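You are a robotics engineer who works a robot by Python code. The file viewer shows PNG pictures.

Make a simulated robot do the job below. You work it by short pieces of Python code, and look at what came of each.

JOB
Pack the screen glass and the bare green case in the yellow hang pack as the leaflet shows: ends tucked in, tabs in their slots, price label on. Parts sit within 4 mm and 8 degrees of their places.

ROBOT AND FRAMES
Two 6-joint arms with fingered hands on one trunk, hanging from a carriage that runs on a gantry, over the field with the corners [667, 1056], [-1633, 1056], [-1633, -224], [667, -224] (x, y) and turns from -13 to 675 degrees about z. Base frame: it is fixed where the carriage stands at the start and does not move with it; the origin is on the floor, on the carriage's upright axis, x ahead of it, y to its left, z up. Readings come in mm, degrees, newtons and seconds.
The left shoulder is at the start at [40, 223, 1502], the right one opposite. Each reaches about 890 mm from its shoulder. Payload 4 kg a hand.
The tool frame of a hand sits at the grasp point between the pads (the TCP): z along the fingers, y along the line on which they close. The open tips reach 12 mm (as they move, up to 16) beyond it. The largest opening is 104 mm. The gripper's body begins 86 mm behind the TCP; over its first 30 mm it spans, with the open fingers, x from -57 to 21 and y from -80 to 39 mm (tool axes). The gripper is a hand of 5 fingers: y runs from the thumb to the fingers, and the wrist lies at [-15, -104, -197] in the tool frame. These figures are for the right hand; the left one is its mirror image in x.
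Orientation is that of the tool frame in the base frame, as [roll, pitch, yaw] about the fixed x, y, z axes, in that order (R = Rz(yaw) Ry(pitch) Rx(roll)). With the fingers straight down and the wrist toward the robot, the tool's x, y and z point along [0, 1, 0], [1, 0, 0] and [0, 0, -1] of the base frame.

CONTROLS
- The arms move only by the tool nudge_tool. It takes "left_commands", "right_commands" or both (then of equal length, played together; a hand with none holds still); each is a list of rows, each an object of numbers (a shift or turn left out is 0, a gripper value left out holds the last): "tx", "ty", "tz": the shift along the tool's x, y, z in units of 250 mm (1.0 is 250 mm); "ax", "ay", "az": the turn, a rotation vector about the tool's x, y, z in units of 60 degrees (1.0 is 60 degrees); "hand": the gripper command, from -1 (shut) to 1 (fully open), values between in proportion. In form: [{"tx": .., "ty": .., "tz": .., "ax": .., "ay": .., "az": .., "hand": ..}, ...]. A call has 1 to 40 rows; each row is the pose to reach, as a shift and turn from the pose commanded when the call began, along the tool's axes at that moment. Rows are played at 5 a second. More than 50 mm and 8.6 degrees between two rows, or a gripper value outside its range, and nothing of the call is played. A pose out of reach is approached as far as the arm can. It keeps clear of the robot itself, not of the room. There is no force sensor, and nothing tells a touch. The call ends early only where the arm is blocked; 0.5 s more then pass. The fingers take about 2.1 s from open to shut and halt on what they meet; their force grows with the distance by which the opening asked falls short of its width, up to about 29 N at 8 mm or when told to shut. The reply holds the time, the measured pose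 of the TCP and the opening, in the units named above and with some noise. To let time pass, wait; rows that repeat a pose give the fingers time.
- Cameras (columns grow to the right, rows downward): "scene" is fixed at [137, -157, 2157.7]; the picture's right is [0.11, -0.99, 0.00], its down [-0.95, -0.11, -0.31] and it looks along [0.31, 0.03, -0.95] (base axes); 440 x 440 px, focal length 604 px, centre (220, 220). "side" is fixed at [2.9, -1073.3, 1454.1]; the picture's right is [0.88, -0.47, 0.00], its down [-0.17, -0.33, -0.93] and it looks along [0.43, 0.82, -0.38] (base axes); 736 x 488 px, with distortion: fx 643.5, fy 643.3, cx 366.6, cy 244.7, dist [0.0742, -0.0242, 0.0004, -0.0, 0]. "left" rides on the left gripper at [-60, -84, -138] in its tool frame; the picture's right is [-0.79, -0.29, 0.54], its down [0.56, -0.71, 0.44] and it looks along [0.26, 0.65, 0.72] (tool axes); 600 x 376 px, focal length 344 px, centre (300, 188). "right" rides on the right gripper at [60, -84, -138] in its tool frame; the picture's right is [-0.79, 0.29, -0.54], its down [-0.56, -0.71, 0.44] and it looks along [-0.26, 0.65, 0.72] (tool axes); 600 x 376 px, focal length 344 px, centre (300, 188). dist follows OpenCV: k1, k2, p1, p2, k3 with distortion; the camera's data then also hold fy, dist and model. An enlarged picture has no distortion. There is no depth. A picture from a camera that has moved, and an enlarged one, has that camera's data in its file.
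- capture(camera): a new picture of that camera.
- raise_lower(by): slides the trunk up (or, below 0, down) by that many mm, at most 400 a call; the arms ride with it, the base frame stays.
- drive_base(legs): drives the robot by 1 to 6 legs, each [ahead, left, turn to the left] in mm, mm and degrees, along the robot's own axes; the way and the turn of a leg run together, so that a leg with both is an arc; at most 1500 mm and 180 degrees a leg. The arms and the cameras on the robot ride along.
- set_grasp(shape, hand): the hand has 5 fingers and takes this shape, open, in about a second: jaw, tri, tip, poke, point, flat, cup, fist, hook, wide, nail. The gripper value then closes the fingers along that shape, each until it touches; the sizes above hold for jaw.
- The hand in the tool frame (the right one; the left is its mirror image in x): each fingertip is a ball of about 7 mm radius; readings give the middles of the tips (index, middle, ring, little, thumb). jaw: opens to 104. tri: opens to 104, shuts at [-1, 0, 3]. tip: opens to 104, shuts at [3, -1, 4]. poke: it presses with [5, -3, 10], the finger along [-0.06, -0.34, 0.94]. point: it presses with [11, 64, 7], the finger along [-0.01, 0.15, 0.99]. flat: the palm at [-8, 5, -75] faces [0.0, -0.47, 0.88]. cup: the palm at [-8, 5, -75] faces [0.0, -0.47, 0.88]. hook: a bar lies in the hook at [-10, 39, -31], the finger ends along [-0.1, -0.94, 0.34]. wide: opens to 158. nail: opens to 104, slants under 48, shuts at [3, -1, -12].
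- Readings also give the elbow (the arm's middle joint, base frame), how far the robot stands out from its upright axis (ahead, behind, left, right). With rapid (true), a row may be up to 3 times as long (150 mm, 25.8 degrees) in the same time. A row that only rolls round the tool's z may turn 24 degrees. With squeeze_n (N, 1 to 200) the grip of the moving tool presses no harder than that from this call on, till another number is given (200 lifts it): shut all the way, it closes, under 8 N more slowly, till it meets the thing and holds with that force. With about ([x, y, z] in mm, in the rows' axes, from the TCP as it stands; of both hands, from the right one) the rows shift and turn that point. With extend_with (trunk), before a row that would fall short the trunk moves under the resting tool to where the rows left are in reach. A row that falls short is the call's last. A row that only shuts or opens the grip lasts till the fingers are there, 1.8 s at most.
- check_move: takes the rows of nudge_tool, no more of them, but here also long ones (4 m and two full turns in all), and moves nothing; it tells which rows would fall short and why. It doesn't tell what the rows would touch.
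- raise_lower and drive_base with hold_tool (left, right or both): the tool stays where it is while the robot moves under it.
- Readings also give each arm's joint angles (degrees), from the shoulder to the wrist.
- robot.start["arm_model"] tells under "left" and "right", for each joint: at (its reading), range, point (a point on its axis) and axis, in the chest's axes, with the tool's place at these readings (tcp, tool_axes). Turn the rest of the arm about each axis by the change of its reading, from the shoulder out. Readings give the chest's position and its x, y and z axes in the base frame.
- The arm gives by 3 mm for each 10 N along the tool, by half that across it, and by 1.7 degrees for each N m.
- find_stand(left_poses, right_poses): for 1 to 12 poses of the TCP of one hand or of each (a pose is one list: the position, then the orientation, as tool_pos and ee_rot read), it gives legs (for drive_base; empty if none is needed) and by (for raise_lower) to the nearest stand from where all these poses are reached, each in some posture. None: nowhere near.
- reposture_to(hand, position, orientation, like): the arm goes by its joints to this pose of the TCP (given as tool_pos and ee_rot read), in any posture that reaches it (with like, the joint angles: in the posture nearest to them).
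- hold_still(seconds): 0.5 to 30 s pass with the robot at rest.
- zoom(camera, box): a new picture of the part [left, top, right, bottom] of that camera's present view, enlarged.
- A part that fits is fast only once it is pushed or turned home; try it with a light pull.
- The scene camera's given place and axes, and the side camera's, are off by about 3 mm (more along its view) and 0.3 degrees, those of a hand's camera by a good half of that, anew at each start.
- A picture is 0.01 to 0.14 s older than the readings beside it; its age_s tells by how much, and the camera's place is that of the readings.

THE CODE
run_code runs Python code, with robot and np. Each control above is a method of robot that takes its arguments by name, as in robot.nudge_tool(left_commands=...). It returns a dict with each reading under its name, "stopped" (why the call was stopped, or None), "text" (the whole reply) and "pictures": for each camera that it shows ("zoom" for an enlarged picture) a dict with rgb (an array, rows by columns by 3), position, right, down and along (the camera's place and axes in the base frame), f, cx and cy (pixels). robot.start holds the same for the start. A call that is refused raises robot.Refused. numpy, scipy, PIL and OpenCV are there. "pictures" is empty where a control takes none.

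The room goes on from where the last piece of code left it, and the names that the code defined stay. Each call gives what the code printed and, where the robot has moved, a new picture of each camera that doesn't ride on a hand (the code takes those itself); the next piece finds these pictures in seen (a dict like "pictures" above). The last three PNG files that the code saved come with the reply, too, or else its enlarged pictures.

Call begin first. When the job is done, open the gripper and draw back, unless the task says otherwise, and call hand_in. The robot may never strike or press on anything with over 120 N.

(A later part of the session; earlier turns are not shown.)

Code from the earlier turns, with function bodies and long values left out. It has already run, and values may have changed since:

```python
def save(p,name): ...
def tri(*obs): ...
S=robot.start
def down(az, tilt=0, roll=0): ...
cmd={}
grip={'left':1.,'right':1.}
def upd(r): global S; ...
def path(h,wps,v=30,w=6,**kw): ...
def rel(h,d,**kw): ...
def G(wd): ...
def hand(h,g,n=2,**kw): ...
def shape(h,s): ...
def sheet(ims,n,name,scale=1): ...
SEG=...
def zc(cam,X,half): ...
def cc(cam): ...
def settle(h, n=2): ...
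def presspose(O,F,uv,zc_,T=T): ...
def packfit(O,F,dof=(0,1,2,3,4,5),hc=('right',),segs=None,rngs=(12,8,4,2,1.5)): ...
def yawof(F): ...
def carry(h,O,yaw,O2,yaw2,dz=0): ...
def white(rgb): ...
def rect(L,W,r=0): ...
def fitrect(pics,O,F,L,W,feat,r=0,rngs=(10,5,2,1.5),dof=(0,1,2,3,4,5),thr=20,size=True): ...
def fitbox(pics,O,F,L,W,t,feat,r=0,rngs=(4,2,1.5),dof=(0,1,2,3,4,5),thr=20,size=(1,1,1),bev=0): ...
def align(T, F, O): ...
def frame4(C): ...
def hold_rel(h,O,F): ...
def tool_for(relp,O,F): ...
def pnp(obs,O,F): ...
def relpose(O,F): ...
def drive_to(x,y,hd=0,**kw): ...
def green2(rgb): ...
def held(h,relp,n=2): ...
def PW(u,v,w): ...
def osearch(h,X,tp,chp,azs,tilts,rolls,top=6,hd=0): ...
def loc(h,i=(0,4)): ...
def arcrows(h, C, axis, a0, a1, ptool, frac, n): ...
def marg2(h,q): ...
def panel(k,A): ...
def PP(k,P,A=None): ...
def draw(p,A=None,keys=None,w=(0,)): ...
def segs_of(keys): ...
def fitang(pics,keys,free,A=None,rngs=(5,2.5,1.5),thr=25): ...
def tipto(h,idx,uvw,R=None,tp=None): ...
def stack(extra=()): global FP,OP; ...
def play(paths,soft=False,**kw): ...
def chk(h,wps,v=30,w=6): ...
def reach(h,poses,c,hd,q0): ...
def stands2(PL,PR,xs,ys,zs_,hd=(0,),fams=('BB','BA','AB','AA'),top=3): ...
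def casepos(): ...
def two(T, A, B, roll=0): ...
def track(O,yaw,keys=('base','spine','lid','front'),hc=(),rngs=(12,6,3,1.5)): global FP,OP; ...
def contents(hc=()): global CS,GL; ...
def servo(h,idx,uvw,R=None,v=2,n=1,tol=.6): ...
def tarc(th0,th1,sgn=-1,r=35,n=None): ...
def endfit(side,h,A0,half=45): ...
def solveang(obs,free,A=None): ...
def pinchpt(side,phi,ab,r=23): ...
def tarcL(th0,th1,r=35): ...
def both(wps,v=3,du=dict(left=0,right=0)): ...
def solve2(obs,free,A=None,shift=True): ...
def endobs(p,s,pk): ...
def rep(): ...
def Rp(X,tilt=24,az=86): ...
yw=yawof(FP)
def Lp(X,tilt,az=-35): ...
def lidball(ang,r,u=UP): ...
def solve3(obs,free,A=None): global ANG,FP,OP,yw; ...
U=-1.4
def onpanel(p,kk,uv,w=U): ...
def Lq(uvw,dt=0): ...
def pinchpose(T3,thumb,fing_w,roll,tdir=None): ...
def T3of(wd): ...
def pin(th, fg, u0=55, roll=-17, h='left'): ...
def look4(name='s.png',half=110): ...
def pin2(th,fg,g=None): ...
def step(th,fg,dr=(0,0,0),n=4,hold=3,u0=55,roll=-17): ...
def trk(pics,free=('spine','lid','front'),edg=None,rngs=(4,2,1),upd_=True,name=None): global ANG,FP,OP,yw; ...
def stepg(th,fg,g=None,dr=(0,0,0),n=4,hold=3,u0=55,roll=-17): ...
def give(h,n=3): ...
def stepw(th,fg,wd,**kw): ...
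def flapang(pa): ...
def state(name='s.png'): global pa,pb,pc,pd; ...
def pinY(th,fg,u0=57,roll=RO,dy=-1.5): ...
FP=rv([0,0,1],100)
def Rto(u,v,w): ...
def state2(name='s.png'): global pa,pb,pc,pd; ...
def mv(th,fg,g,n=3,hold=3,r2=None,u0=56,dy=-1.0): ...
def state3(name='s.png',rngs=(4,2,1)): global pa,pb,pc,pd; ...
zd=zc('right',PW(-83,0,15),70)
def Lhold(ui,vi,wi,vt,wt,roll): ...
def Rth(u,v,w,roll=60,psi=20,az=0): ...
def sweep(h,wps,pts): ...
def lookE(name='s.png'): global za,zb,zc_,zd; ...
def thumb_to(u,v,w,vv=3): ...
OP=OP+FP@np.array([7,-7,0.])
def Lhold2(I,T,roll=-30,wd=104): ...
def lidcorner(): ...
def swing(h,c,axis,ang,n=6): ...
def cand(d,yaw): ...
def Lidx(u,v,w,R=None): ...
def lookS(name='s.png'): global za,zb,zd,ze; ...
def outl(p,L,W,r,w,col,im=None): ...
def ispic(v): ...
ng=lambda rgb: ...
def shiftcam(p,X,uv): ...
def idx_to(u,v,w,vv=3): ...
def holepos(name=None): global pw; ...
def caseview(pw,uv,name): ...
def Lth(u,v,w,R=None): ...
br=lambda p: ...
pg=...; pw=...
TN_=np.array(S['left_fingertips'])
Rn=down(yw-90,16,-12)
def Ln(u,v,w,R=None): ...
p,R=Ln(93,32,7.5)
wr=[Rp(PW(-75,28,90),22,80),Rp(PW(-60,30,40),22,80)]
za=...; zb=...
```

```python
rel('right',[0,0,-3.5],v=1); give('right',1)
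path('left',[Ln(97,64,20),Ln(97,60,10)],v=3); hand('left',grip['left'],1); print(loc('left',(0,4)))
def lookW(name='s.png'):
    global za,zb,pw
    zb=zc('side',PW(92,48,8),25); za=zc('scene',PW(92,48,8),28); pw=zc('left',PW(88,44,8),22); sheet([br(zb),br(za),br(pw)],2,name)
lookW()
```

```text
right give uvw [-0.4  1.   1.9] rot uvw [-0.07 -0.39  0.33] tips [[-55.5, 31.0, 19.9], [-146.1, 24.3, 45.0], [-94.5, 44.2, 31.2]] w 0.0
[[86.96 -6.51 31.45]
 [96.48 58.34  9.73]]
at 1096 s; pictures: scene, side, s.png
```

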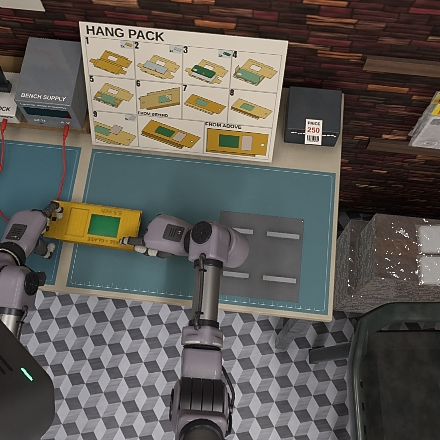

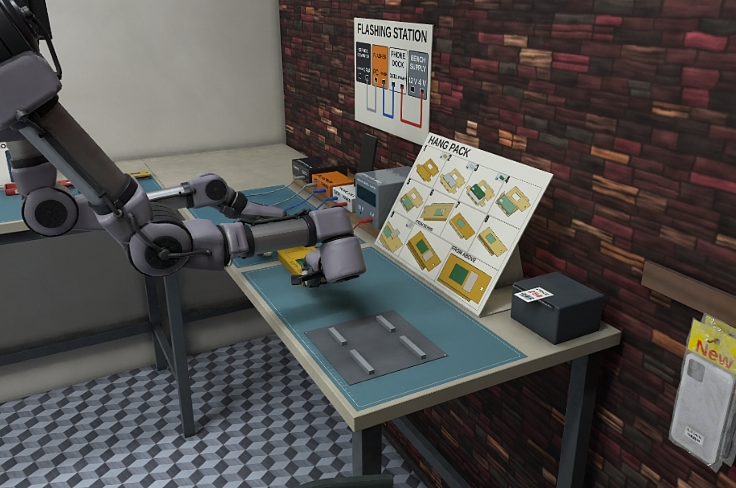

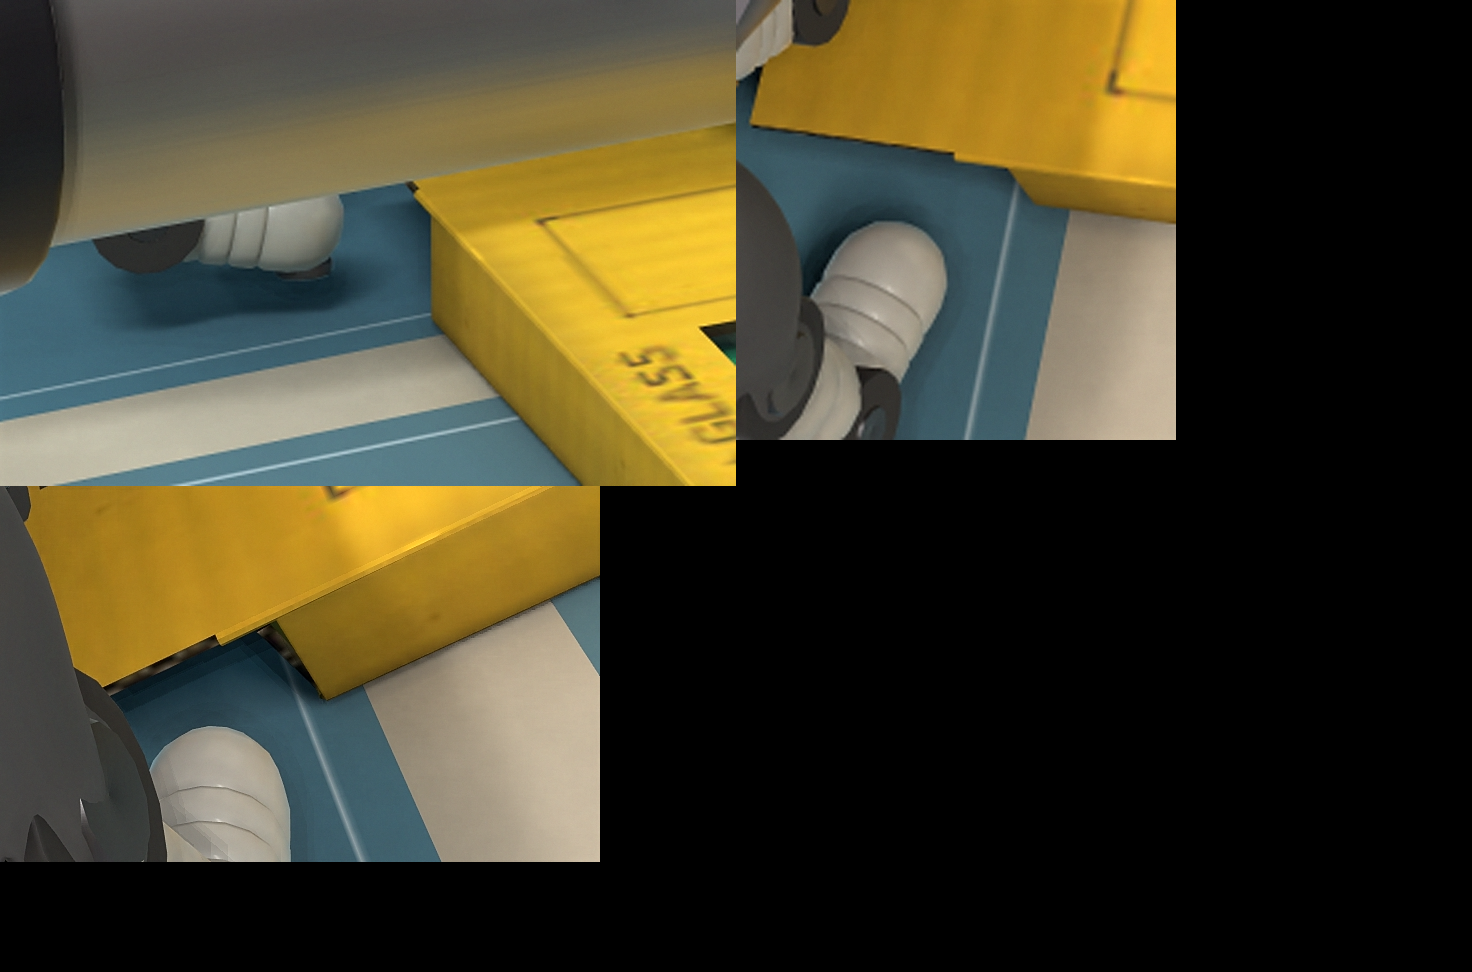

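```python
X,r=tri((zb,297,226),(za,153,279),(pw,220,307)); print('thumb',((X-OP)@FP).round(1),r,loc('left',(4,)))
X,r=tri((zb,432,320),(za,295,204),(pw,327,213)); print('spine corner',((X-OP)@FP).round(1),r,((PP('spine',[[83.2,42.9,U]])-OP)@FP).round(1))
X,r=tri((zb,414,194),(za,219,160),(pw,221,159)); print('tab notch',((X-OP)@FP).round(1),r)
```

```text
thumb [99.5 57.  10.5] [0.3, 1.1, 1.2] [[96.48 58.34  9.73]]
spine corner [86.7 41.2 -2.8] [0.0, 0.9, 0.9] [[83.2 43.6 -0.7]]
tab notch [93.5 40.8 14.3] [0.2, 1.3, 1.2]
at 1096 s; pictures: none, as the robot has not moved
```

```python
rel('left',FP@np.array([-1,-5,-4.9]),v=1.5); hand('left',grip['left'],1); give('left',1); e1=zc('side',PW(92,48,8),25)
rel('left',FP@np.array([0,-9,0]),v=1.5); hand('left',grip['left'],1); give('left',1)
lookW(); save(br(e1),'a.png')
```

```text
left give uvw [ 0.3 -1.1 -1.5] rot uvw [ 0.13 -0.14  0.16] tips [[86.7, -10.9, 25.4], [114.0, 34.4, 46.4], [96.2, 53.9, 3.7]] w 53.8
left give uvw [ 0.9 -0.7 -0.6] rot uvw [ 0.13 -0.14  0.16] tips [[87.3, -19.5, 26.3], [114.6, 25.8, 47.3], [96.8, 45.3, 4.6]] w 53.8
at 1101 s; pictures: scene, side, s.png, a.png
```

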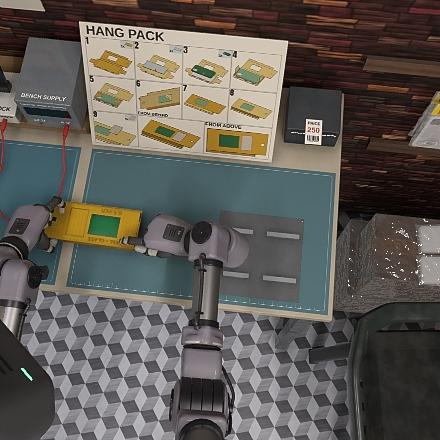

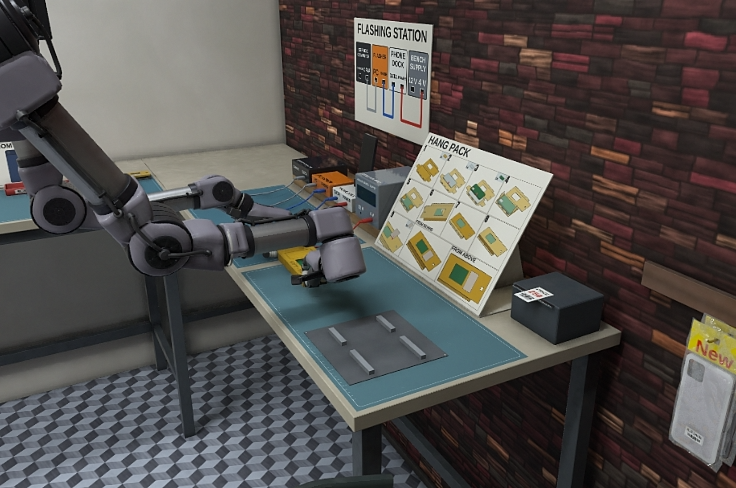

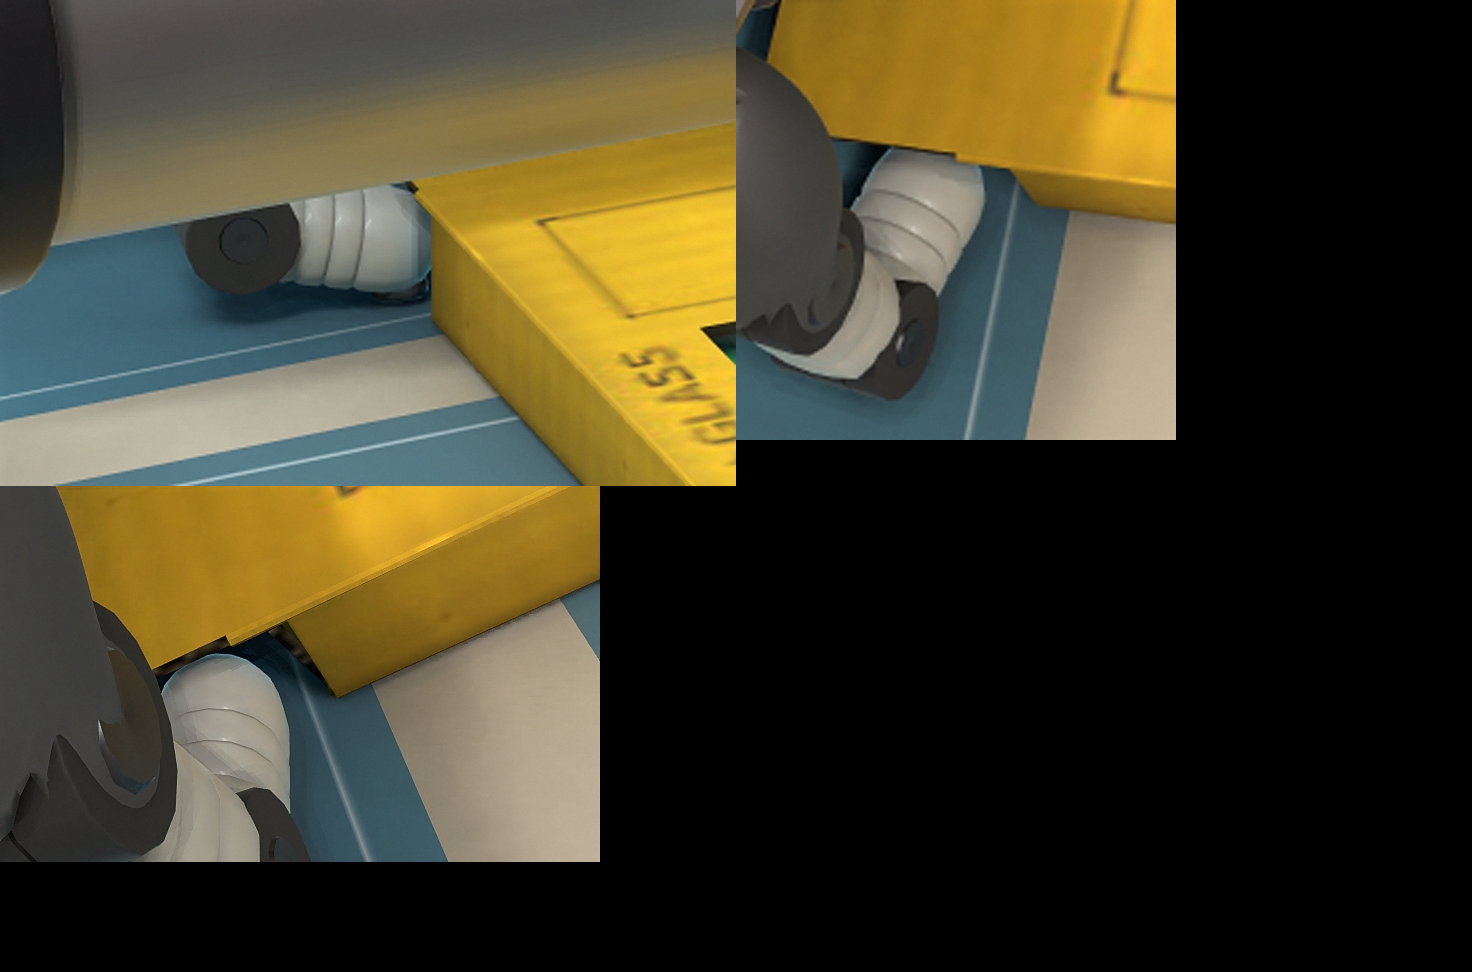

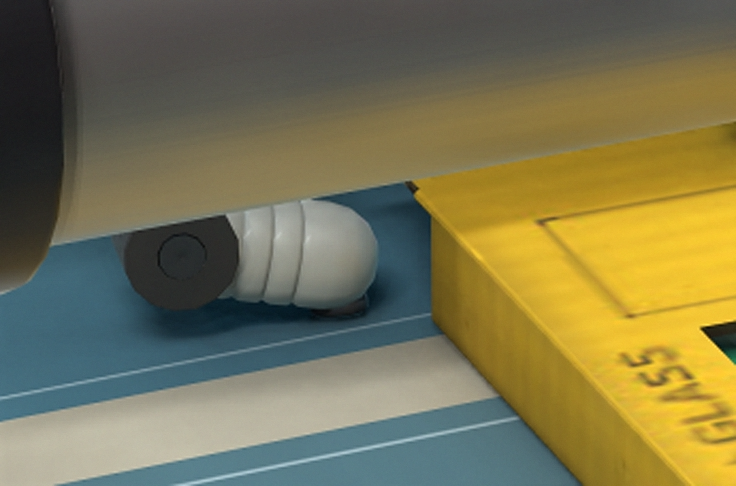

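```python
rel('left',FP@np.array([0,-9,0.3]),v=1.5); hand('left',grip['left'],1); give('left',1)
rel('left',FP@np.array([-6,0,0]),v=1.2); hand('left',grip['left'],1); give('left',1); a1=zc('scene',PW(90,46,8),22); p1=zc('left',PW(88,44,8),22)
rel('left',FP@np.array([-4,0,0]),v=1); hand('left',grip['left'],1); give('left',1); give('right',1); a2=zc('scene',PW(90,46,8),22); p2=zc('left',PW(88,44,8),22)
sheet([br(a1),br(a2),br(p1),br(p2)],2,'s.png')
```

```text
left give uvw [ 0.3 -1.2 -0.9] rot uvw [ 0.13 -0.14  0.16] tips [[86.7, -29.0, 26.3], [114.1, 16.3, 47.3], [96.2, 35.8, 4.6]] w 54.2
left give uvw [ 1.4 -0.9 -0.1] rot uvw [ 0.03 -0.13 -0.12] tips [[81.6, -28.7, 27.2], [109.2, 16.6, 48.1], [91.5, 36.1, 5.4]] w 54.2
left give uvw [ 2.2 -1.2 -1.4] rot uvw [-0.07 -0.12 -0.2 ] tips [[78.4, -28.9, 25.9], [106.1, 16.3, 46.8], [88.3, 35.8, 4.0]] w 54.2
right give uvw [-1.7 -0.8  3.2] rot uvw [-0.09 -0.49  0.03] tips [[-59.2, 27.9, 19.7], [-147.6, 22.7, 46.3], [-95.9, 42.3, 32.5]] w 96.1
at 1109 s; pictures: scene, side, s.png
```

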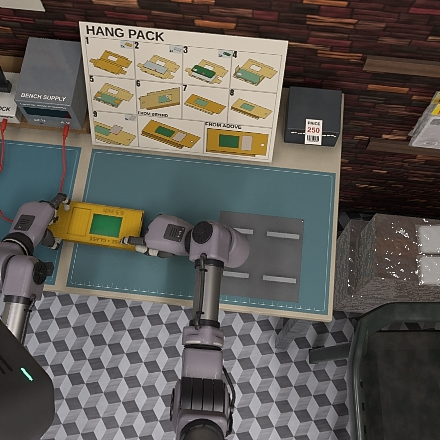

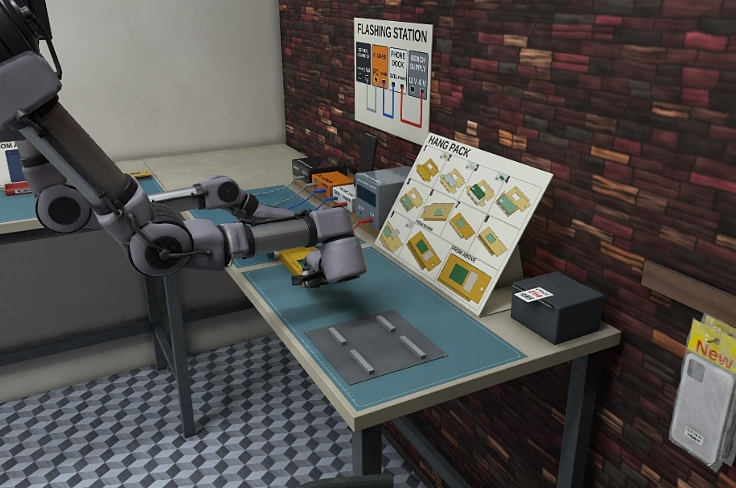

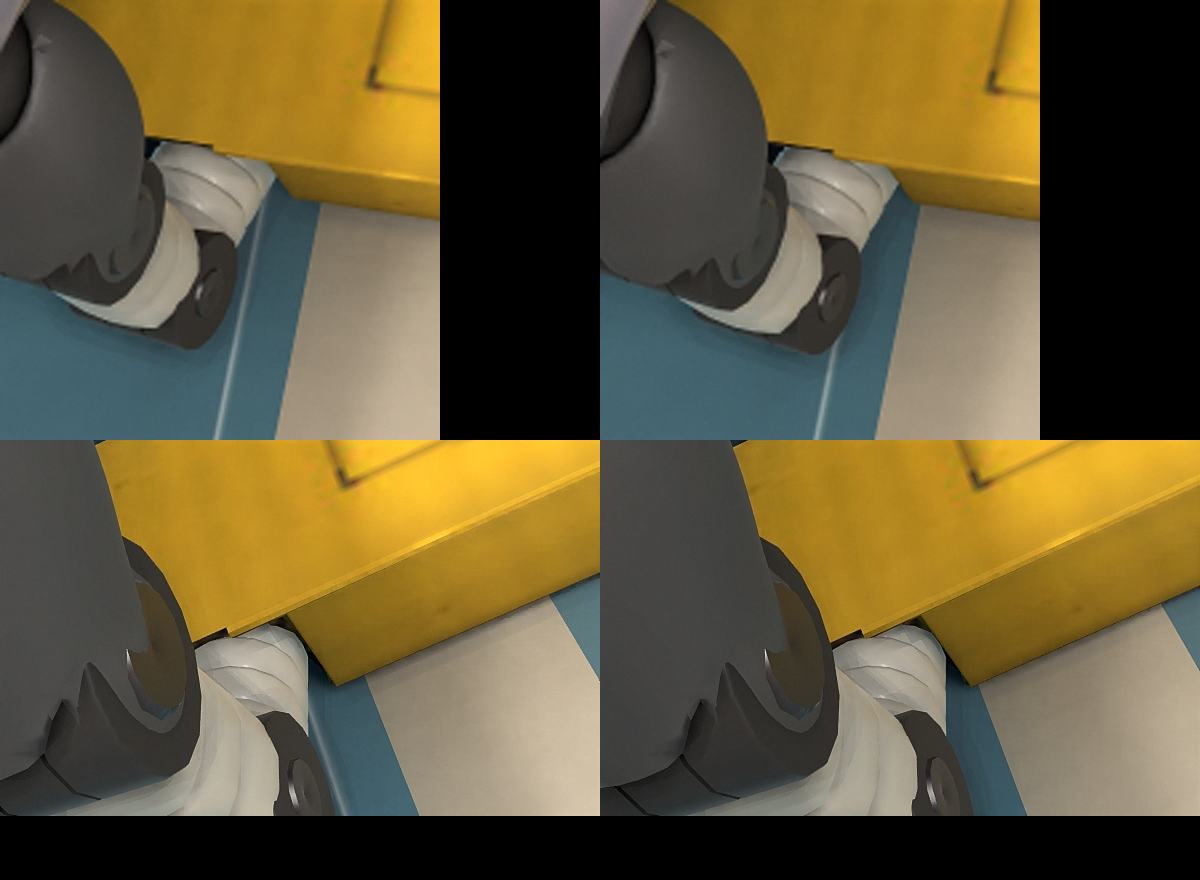

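```python
rel('left',FP@np.array([2.5,0,0.6]),v=1)
rel('right',[0,0,10],v=2); rel('right',[0,-25,45],v=10); shape('right','tip'); hand('right',G(22),8); TW=np.array(S['right_fingertips']); print(TW)
pa=zc('scene',PW(0,0,10),110); pb=zc('side',PW(-30,0,10),80); trk([pa,pb],free=(),edg=[('lid',SEG['lid'][4:8]),('lid',[SEG['lid'][3]]),('spine',[[[-83,42.9],[60,42.9]]]),('base',[[[-83.6,-51.85],[60,-51.85]]])],rngs=(5,2,1),name='s.png')
def Rw(u,v,w,tilt=40,az=88):
    R=down(yw-90+az,tilt); return PW(u,v,w)-R@TW[4],R
p,R=Rw(-93,30,8.5); print(((TW@R.T+p-OP)@FP).round(0),p+R@[-15,-104,-197]); print(chk('right',[Rw(-108,30,50),Rw(-105,30,9),Rw(-80,30,8.5)]))
```

```text
[[  7.2  16.6   4.5]
 [-10.9  -4.3 -47.2]
 [-26.2  -7.1 -56.3]
 [-42.2 -10.5 -61.9]
 [  0.3 -19.1   3.1]]
[504.7 155.3 863.4] 87.2 {} n 214 med 0.2
[[ -65.   36.   30.]
 [-114.   20.   57.]
 [-123.    5.   62.]
 [-130.  -11.   64.]
 [ -93.   30.    8.]] [ 469.17 -130.41  970.61]
right margin 5.3 end q [ 31.  -6.   0.  48.  73. -80. -98.]
True
at 1117 s; pictures: scene, side, s.png
```

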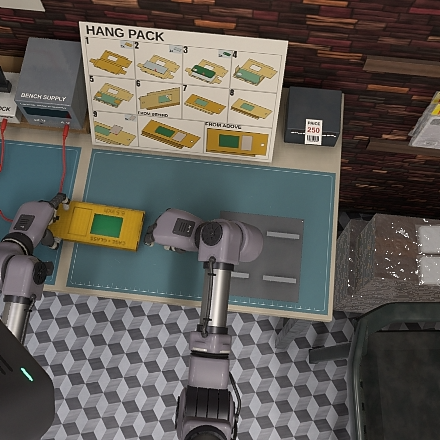

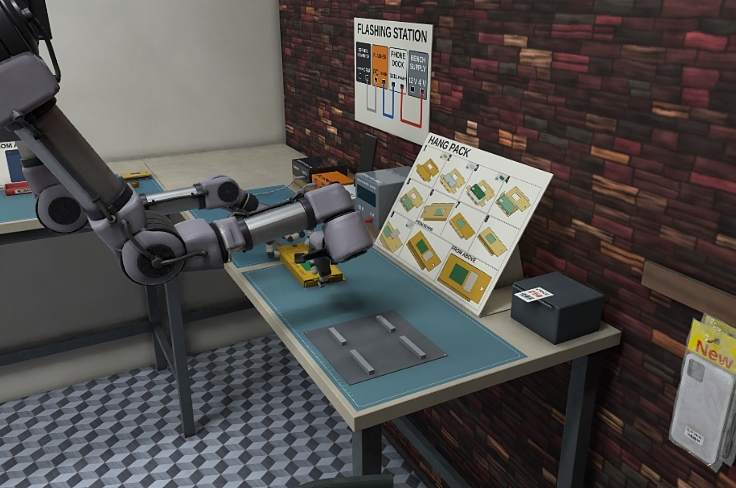

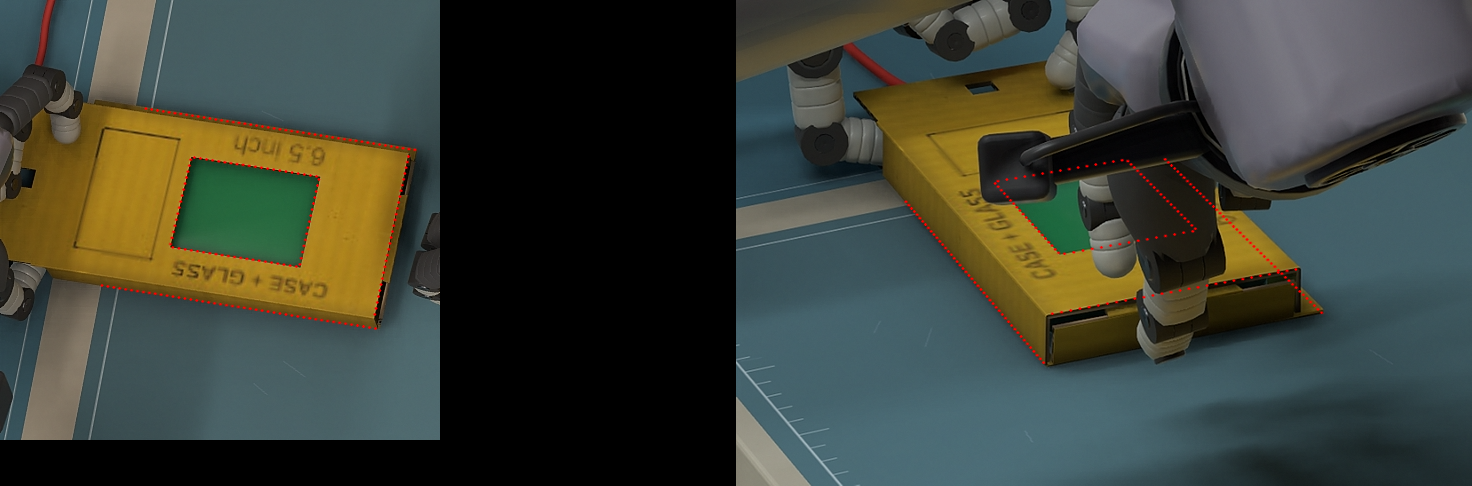

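```python
print(loc('left',(4,)))
e=np.array([94,35.5,0])-loc('left',(4,))[0]; e[2]=0; rel('left',FP@e,v=1.5)
path('right',[Rw(-110,33,45)],v=10,w=4); path('right',[Rw(-106,33,18)],v=5); hand('right',grip['right'],1); e=np.array([-97,33,8.5])-loc('right',(4,))[0]; rel('right',FP@e,v=2); hand('right',grip['right'],1)
print(loc('left',(4,)),loc('right',(0,4)))
def lookB(name='s.png'):
    global za,zb,zd,pw,pg
    zb=zc('side',PW(-85,0,8),45); za=zc('scene',PW(-87,20,8),30); zd=zc('right',PW(-86,38,8),18); pg=zc('scene',PW(90,40,8),30); sheet([br(zb),br(za),br(zd),br(pg)],2,name)
lookB()
```

```text
[[92.14 41.5   4.97]]
[[95.02 35.6   5.22]] [[-69.36  38.17  31.39]
 [-97.88  32.23   9.59]]
at 1124 s; pictures: scene, side, s.png
```

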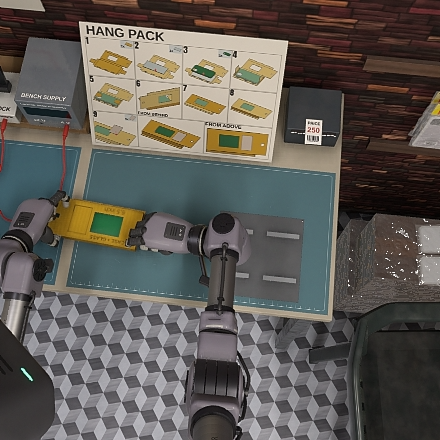

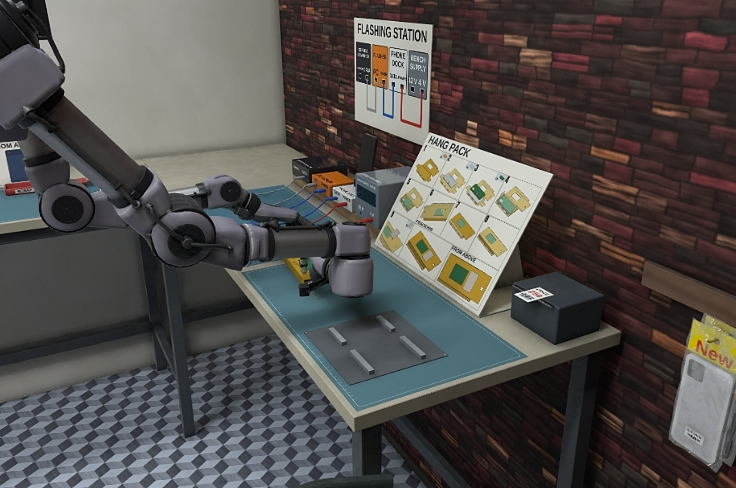

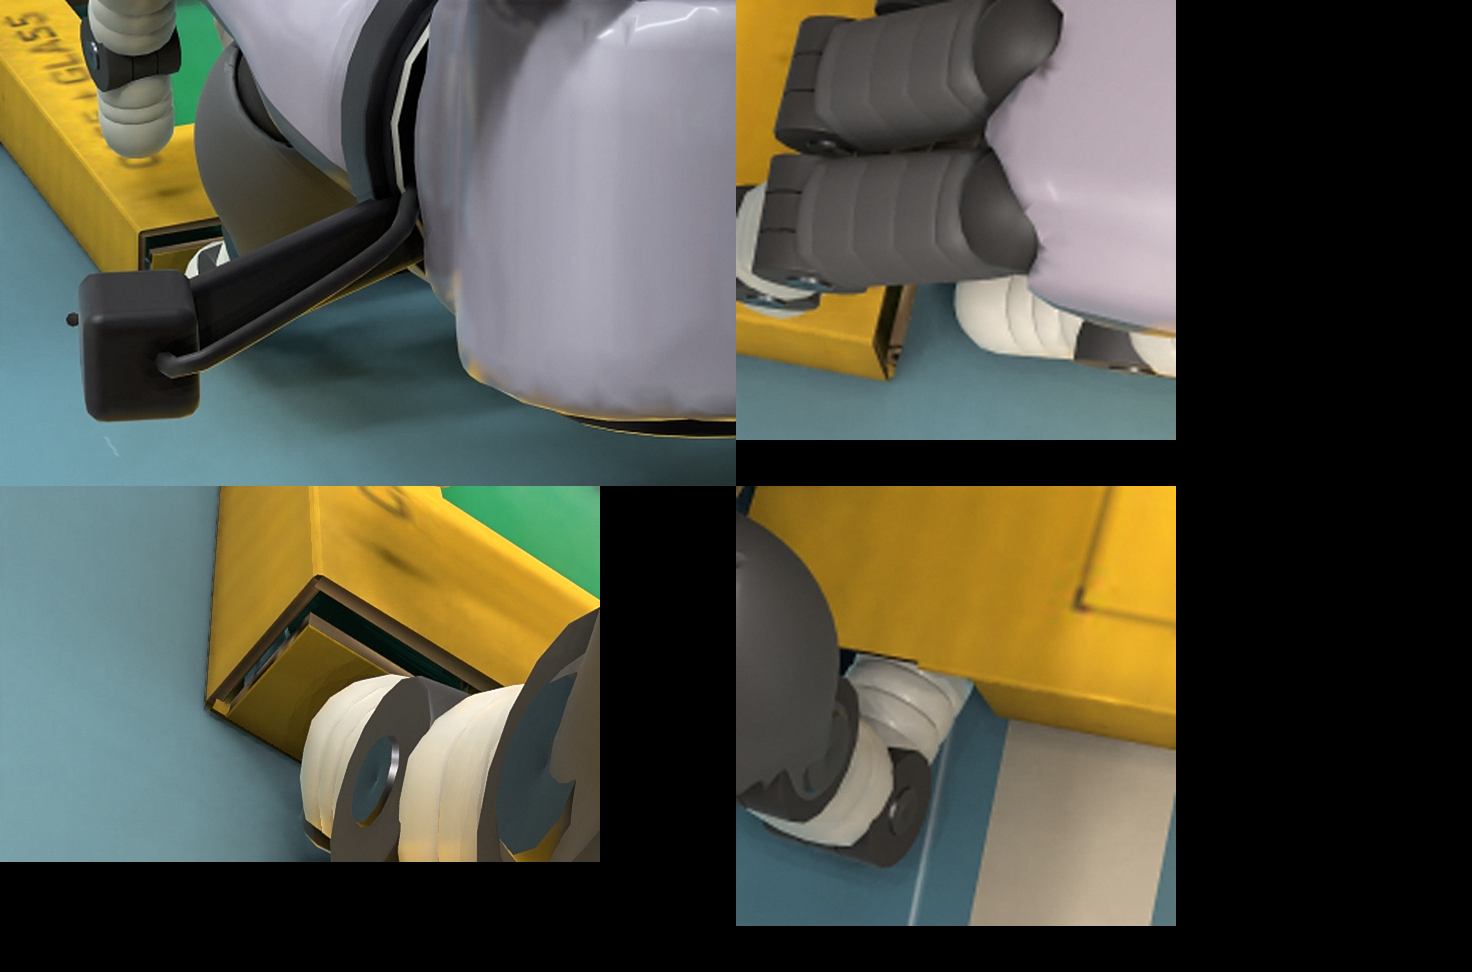

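```python
def both_u(dl,dr,v=.8):
    n=max(2,int(np.ceil(max(abs(dl),abs(dr))/v))); l=cmd['left']; r=cmd['right']
    L=[(l[0]+FP[:,0]*dl*(k+1)/n,l[1],None) for k in range(n)]; Rr=[(r[0]+FP[:,0]*dr*(k+1)/n,r[1],None) for k in range(n)]
    play({'left':L+L[-1:],'right':Rr+Rr[-1:]}); give('left',1); give('right',1)
both_u(-2.5,5.5,1.2); d0=zc('right',PW(-86,38,8),14)
both_u(-3,3); d1=zc('right',PW(-86,38,8),14); g1=zc('scene',PW(90,40,8),22)
both_u(-2.5,2.5); d2=zc('right',PW(-86,38,8),14); g2=zc('scene',PW(90,40,8),22)
sheet([br(d0),br(d1),br(d2),br(pg),br(g1),br(g2)],3,'s.png')
```

```text
left give uvw [ 0.2 -2.6 -1.7] rot uvw [ 0.13 -0.13  0.06] tips [[84.3, -31.7, 26.1], [110.6, 14.2, 47.1], [92.3, 32.9, 5.4]] w 53.9
right give uvw [-2.3  0.4  0.3] rot uvw [0.21 0.19 0.22] tips [[-65.3, 38.2, 30.3], [-114.9, 21.5, 56.6], [-93.8, 32.2, 8.5]] w 22.7
left give uvw [ 2.1 -2.7 -1.3] rot uvw [ 0.13 -0.13 -0.24] tips [[83.0, -31.9, 26.5], [109.6, 14.0, 47.5], [91.1, 33.0, 5.7]] w 53.7
right give uvw [-3.3  0.1  0.5] rot uvw [0.21 0.29 0.12] tips [[-63.2, 37.8, 30.5], [-112.9, 21.3, 56.8], [-92.3, 31.5, 8.8]] w 21.8
left give uvw [ 1.4 -1.2 -0.5] rot uvw [ 0.03 -0.33 -0.42] tips [[79.6, -30.3, 27.4], [106.2, 15.5, 48.4], [87.2, 34.9, 6.1]] w 53.6
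right give uvw [-4.3  0.1  1.3] rot uvw [0.12 0.5  0.02] tips [[-61.7, 37.9, 31.2], [-111.3, 21.5, 57.8], [-90.5, 31.3, 9.9]] w 21.1
at 1132 s; pictures: scene, side, s.png
```

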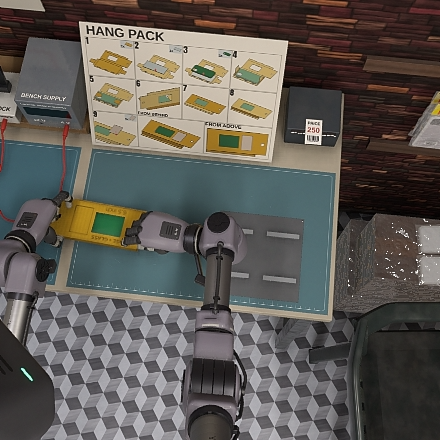

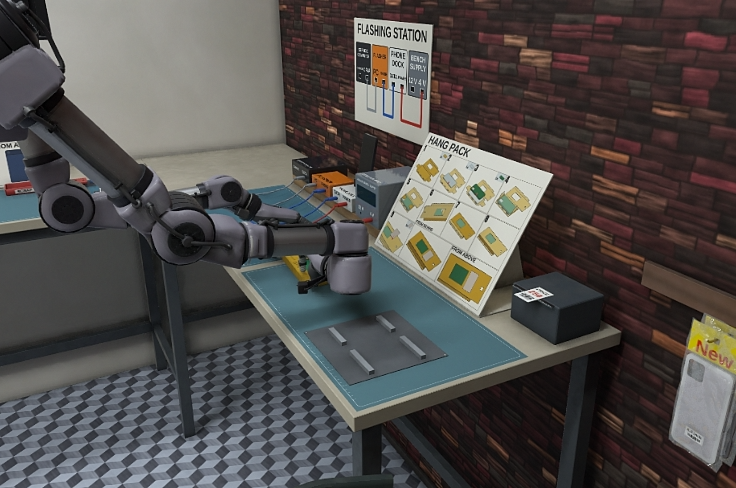

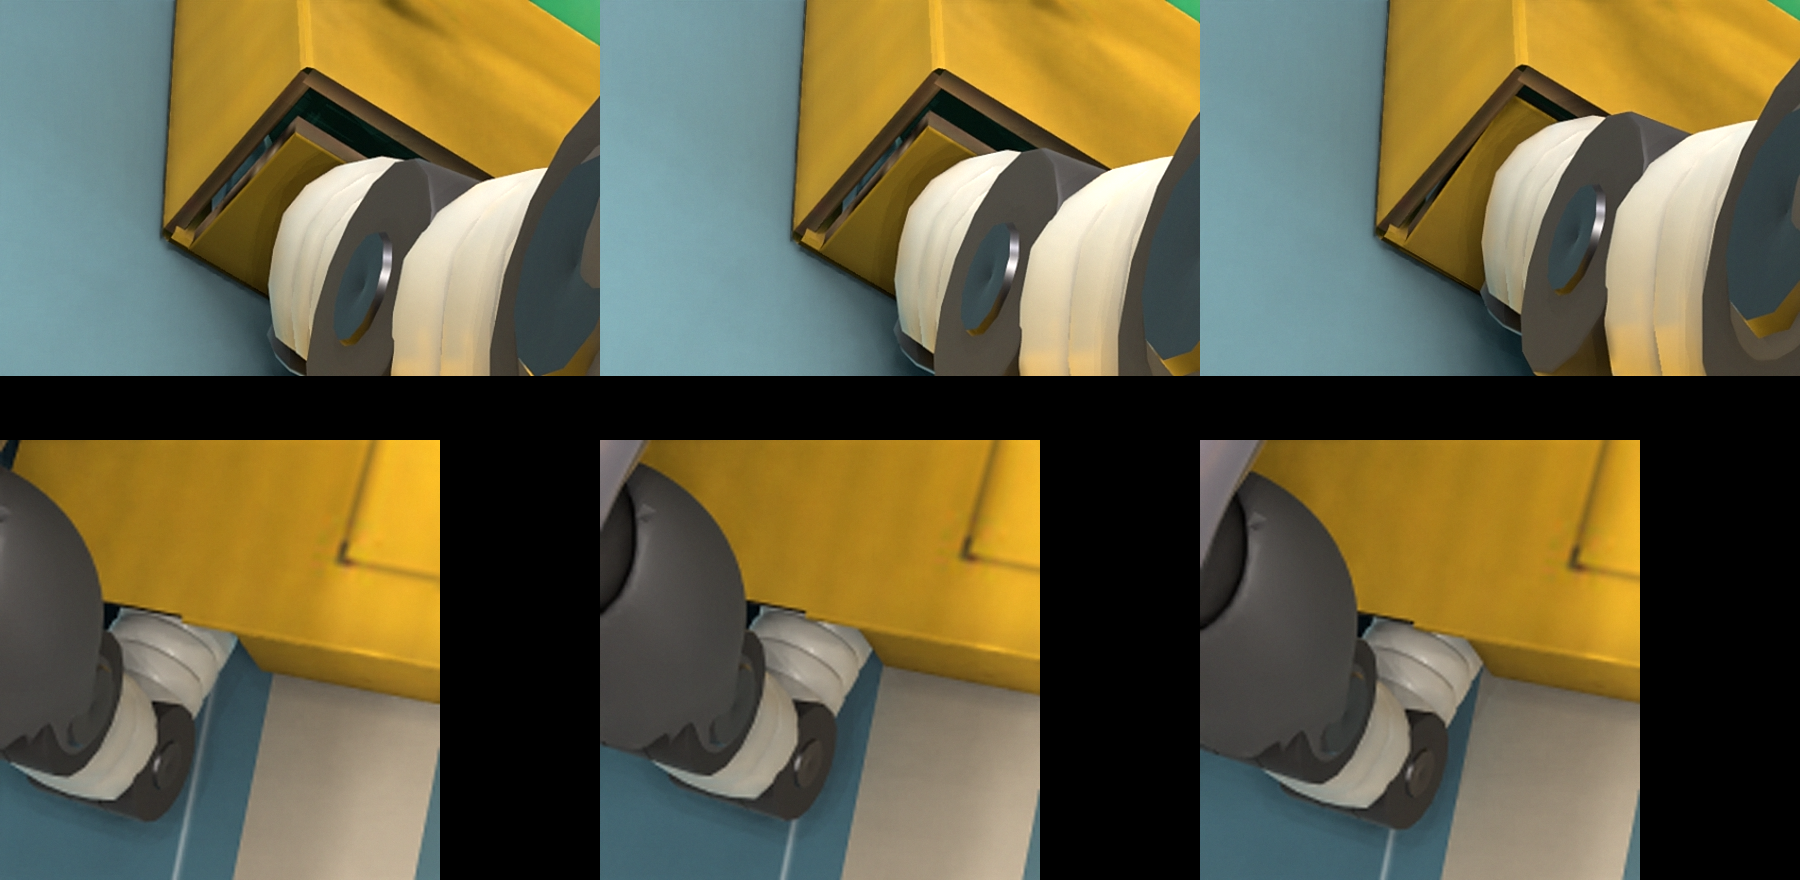

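```python
both_u(-1.2,1.2); d1=zc('right',PW(-86,38,8),14); g1=zc('scene',PW(90,40,8),22)
upd(robot.hold_still(seconds=8))
both_u(9,-9,1.2); d2=zc('right',PW(-86,38,8),14); g2=zc('scene',PW(90,40,8),22); pw=zc('left',PW(86,42,8),14)
sheet([br(d0),br(d1),br(d2),br(g1),br(g2),br(pw)],3,'s.png')
```

```text
left give uvw [ 2.2 -2.3 -0.1] rot uvw [ 0.03 -0.33 -0.42] tips [[79.3, -31.4, 27.8], [105.8, 14.4, 48.8], [86.8, 33.8, 6.5]] w 53.7
right give uvw [-5.3  0.9  0.3] rot uvw [0.12 0.6  0.02] tips [[-61.5, 38.7, 30.2], [-111.1, 22.3, 56.8], [-90.3, 32.1, 8.9]] w 21.8
left give uvw [ 0.5 -1.  -0.9] rot uvw [ 0.03 -0.13  0.08] tips [[86.8, -30.1, 27.0], [113.1, 15.9, 47.9], [95.0, 35.1, 5.8]] w 54.1
right give uvw [ 0.5 -0.6  0.2] rot uvw [0.11 0.2  0.12] tips [[-64.7, 37.2, 30.2], [-114.4, 20.7, 56.5], [-92.6, 31.1, 8.7]] w 22.0
at 1144 s; pictures: scene, side, s.png
```

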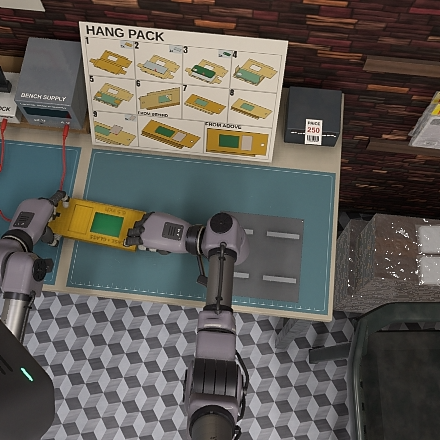

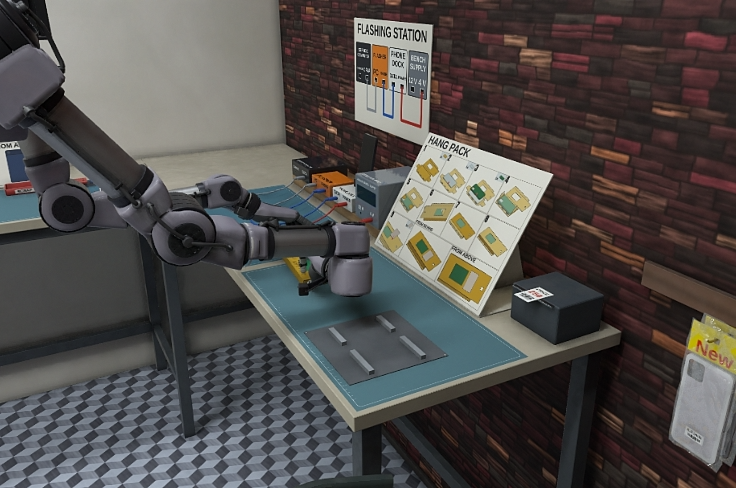

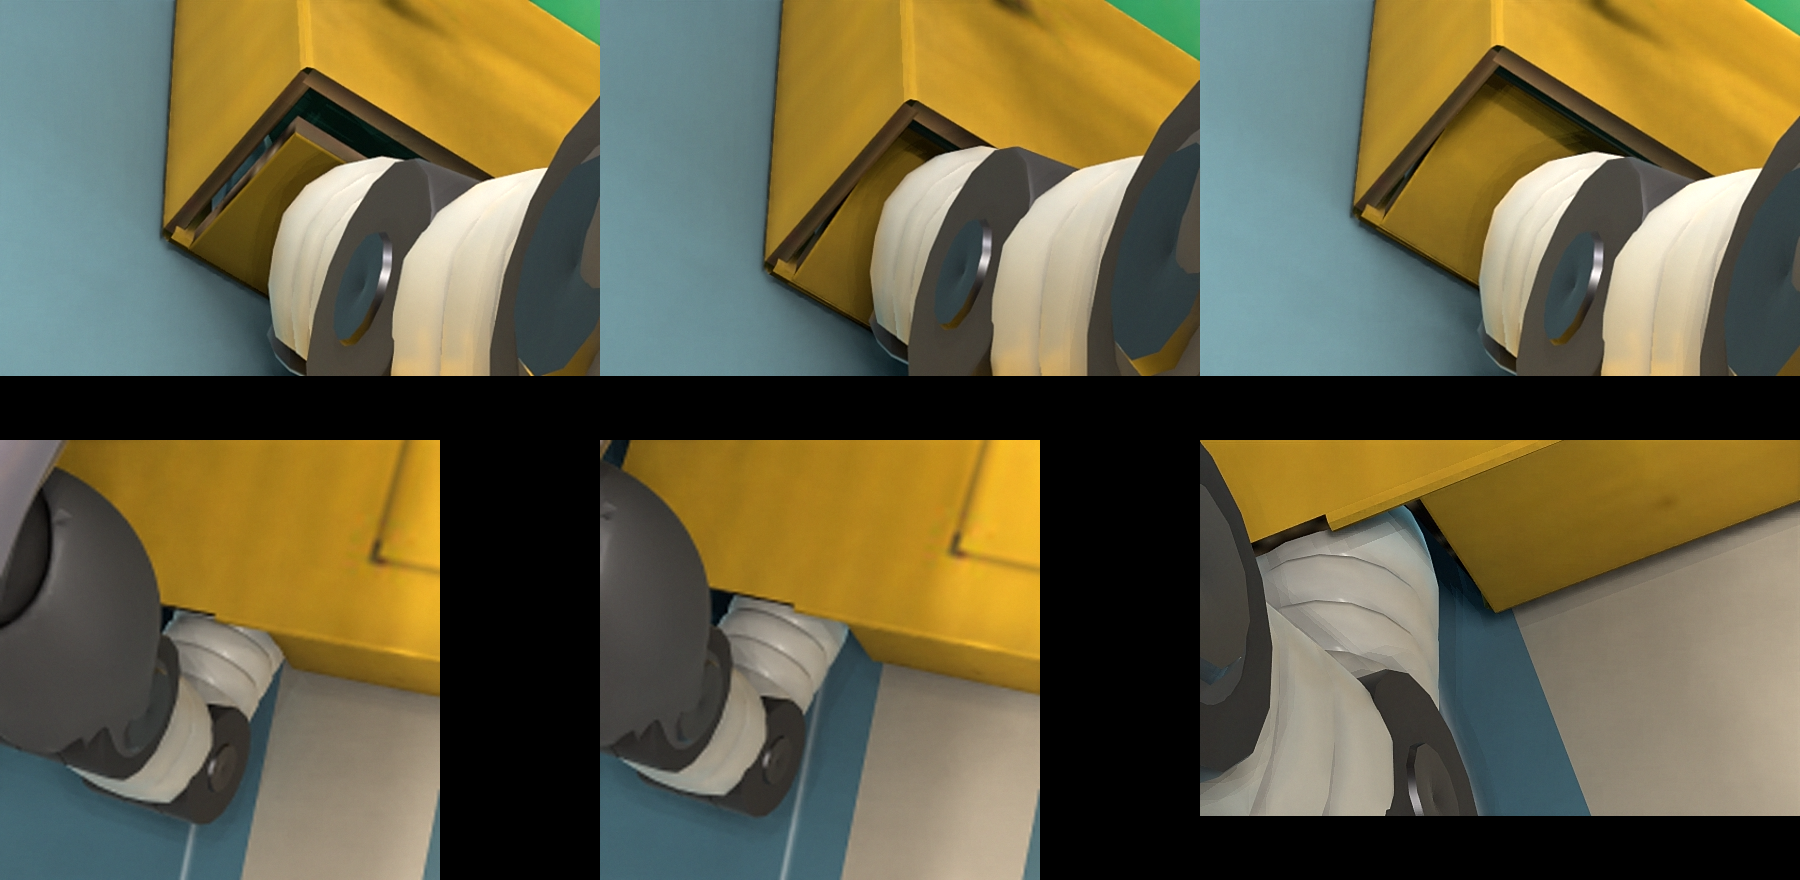

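```python
rel('left',FP@np.array([3,12,0]),v=2); rel('left',FP@np.array([4,16,2]),v=4); rel('left',FP@np.array([6,6,14]),v=5)
rel('right',FP@np.array([-14,0,4]),v=4); hand('right',grip['right'],1)
zd=zc('right',PW(-85,38,8),14); pw=zc('left',PW(86,42,8),14)
rel('right',FP@np.array([-50,0,70]),v=15); hand('right',grip['right'],1)
pa=zc('scene',PW(0,0,10),110); pb=zc('side',PW(-30,0,10),80)
EDGC=[('lid',SEG['lid'][4:8]),('lid',[SEG['lid'][3]]),('spine',[[[-83,42.9],[60,42.9]]]),('base',[[[-83.6,-51.85],[60,-51.85]]])]
trk([pa,pb],free=(),edg=EDGC,rngs=(5,2,1))
zb=zc('side',PW(-83,0,8),42); za=zc('scene',PW(-83,0,8),48)
sheet([br(zd),br(pw),br(zb),br(za)],2,'s.png')
```

```text
[504.9 157.9 863.4] 89.6 {} n 49 med 0.02
at 1152 s; pictures: scene, side, s.png
```

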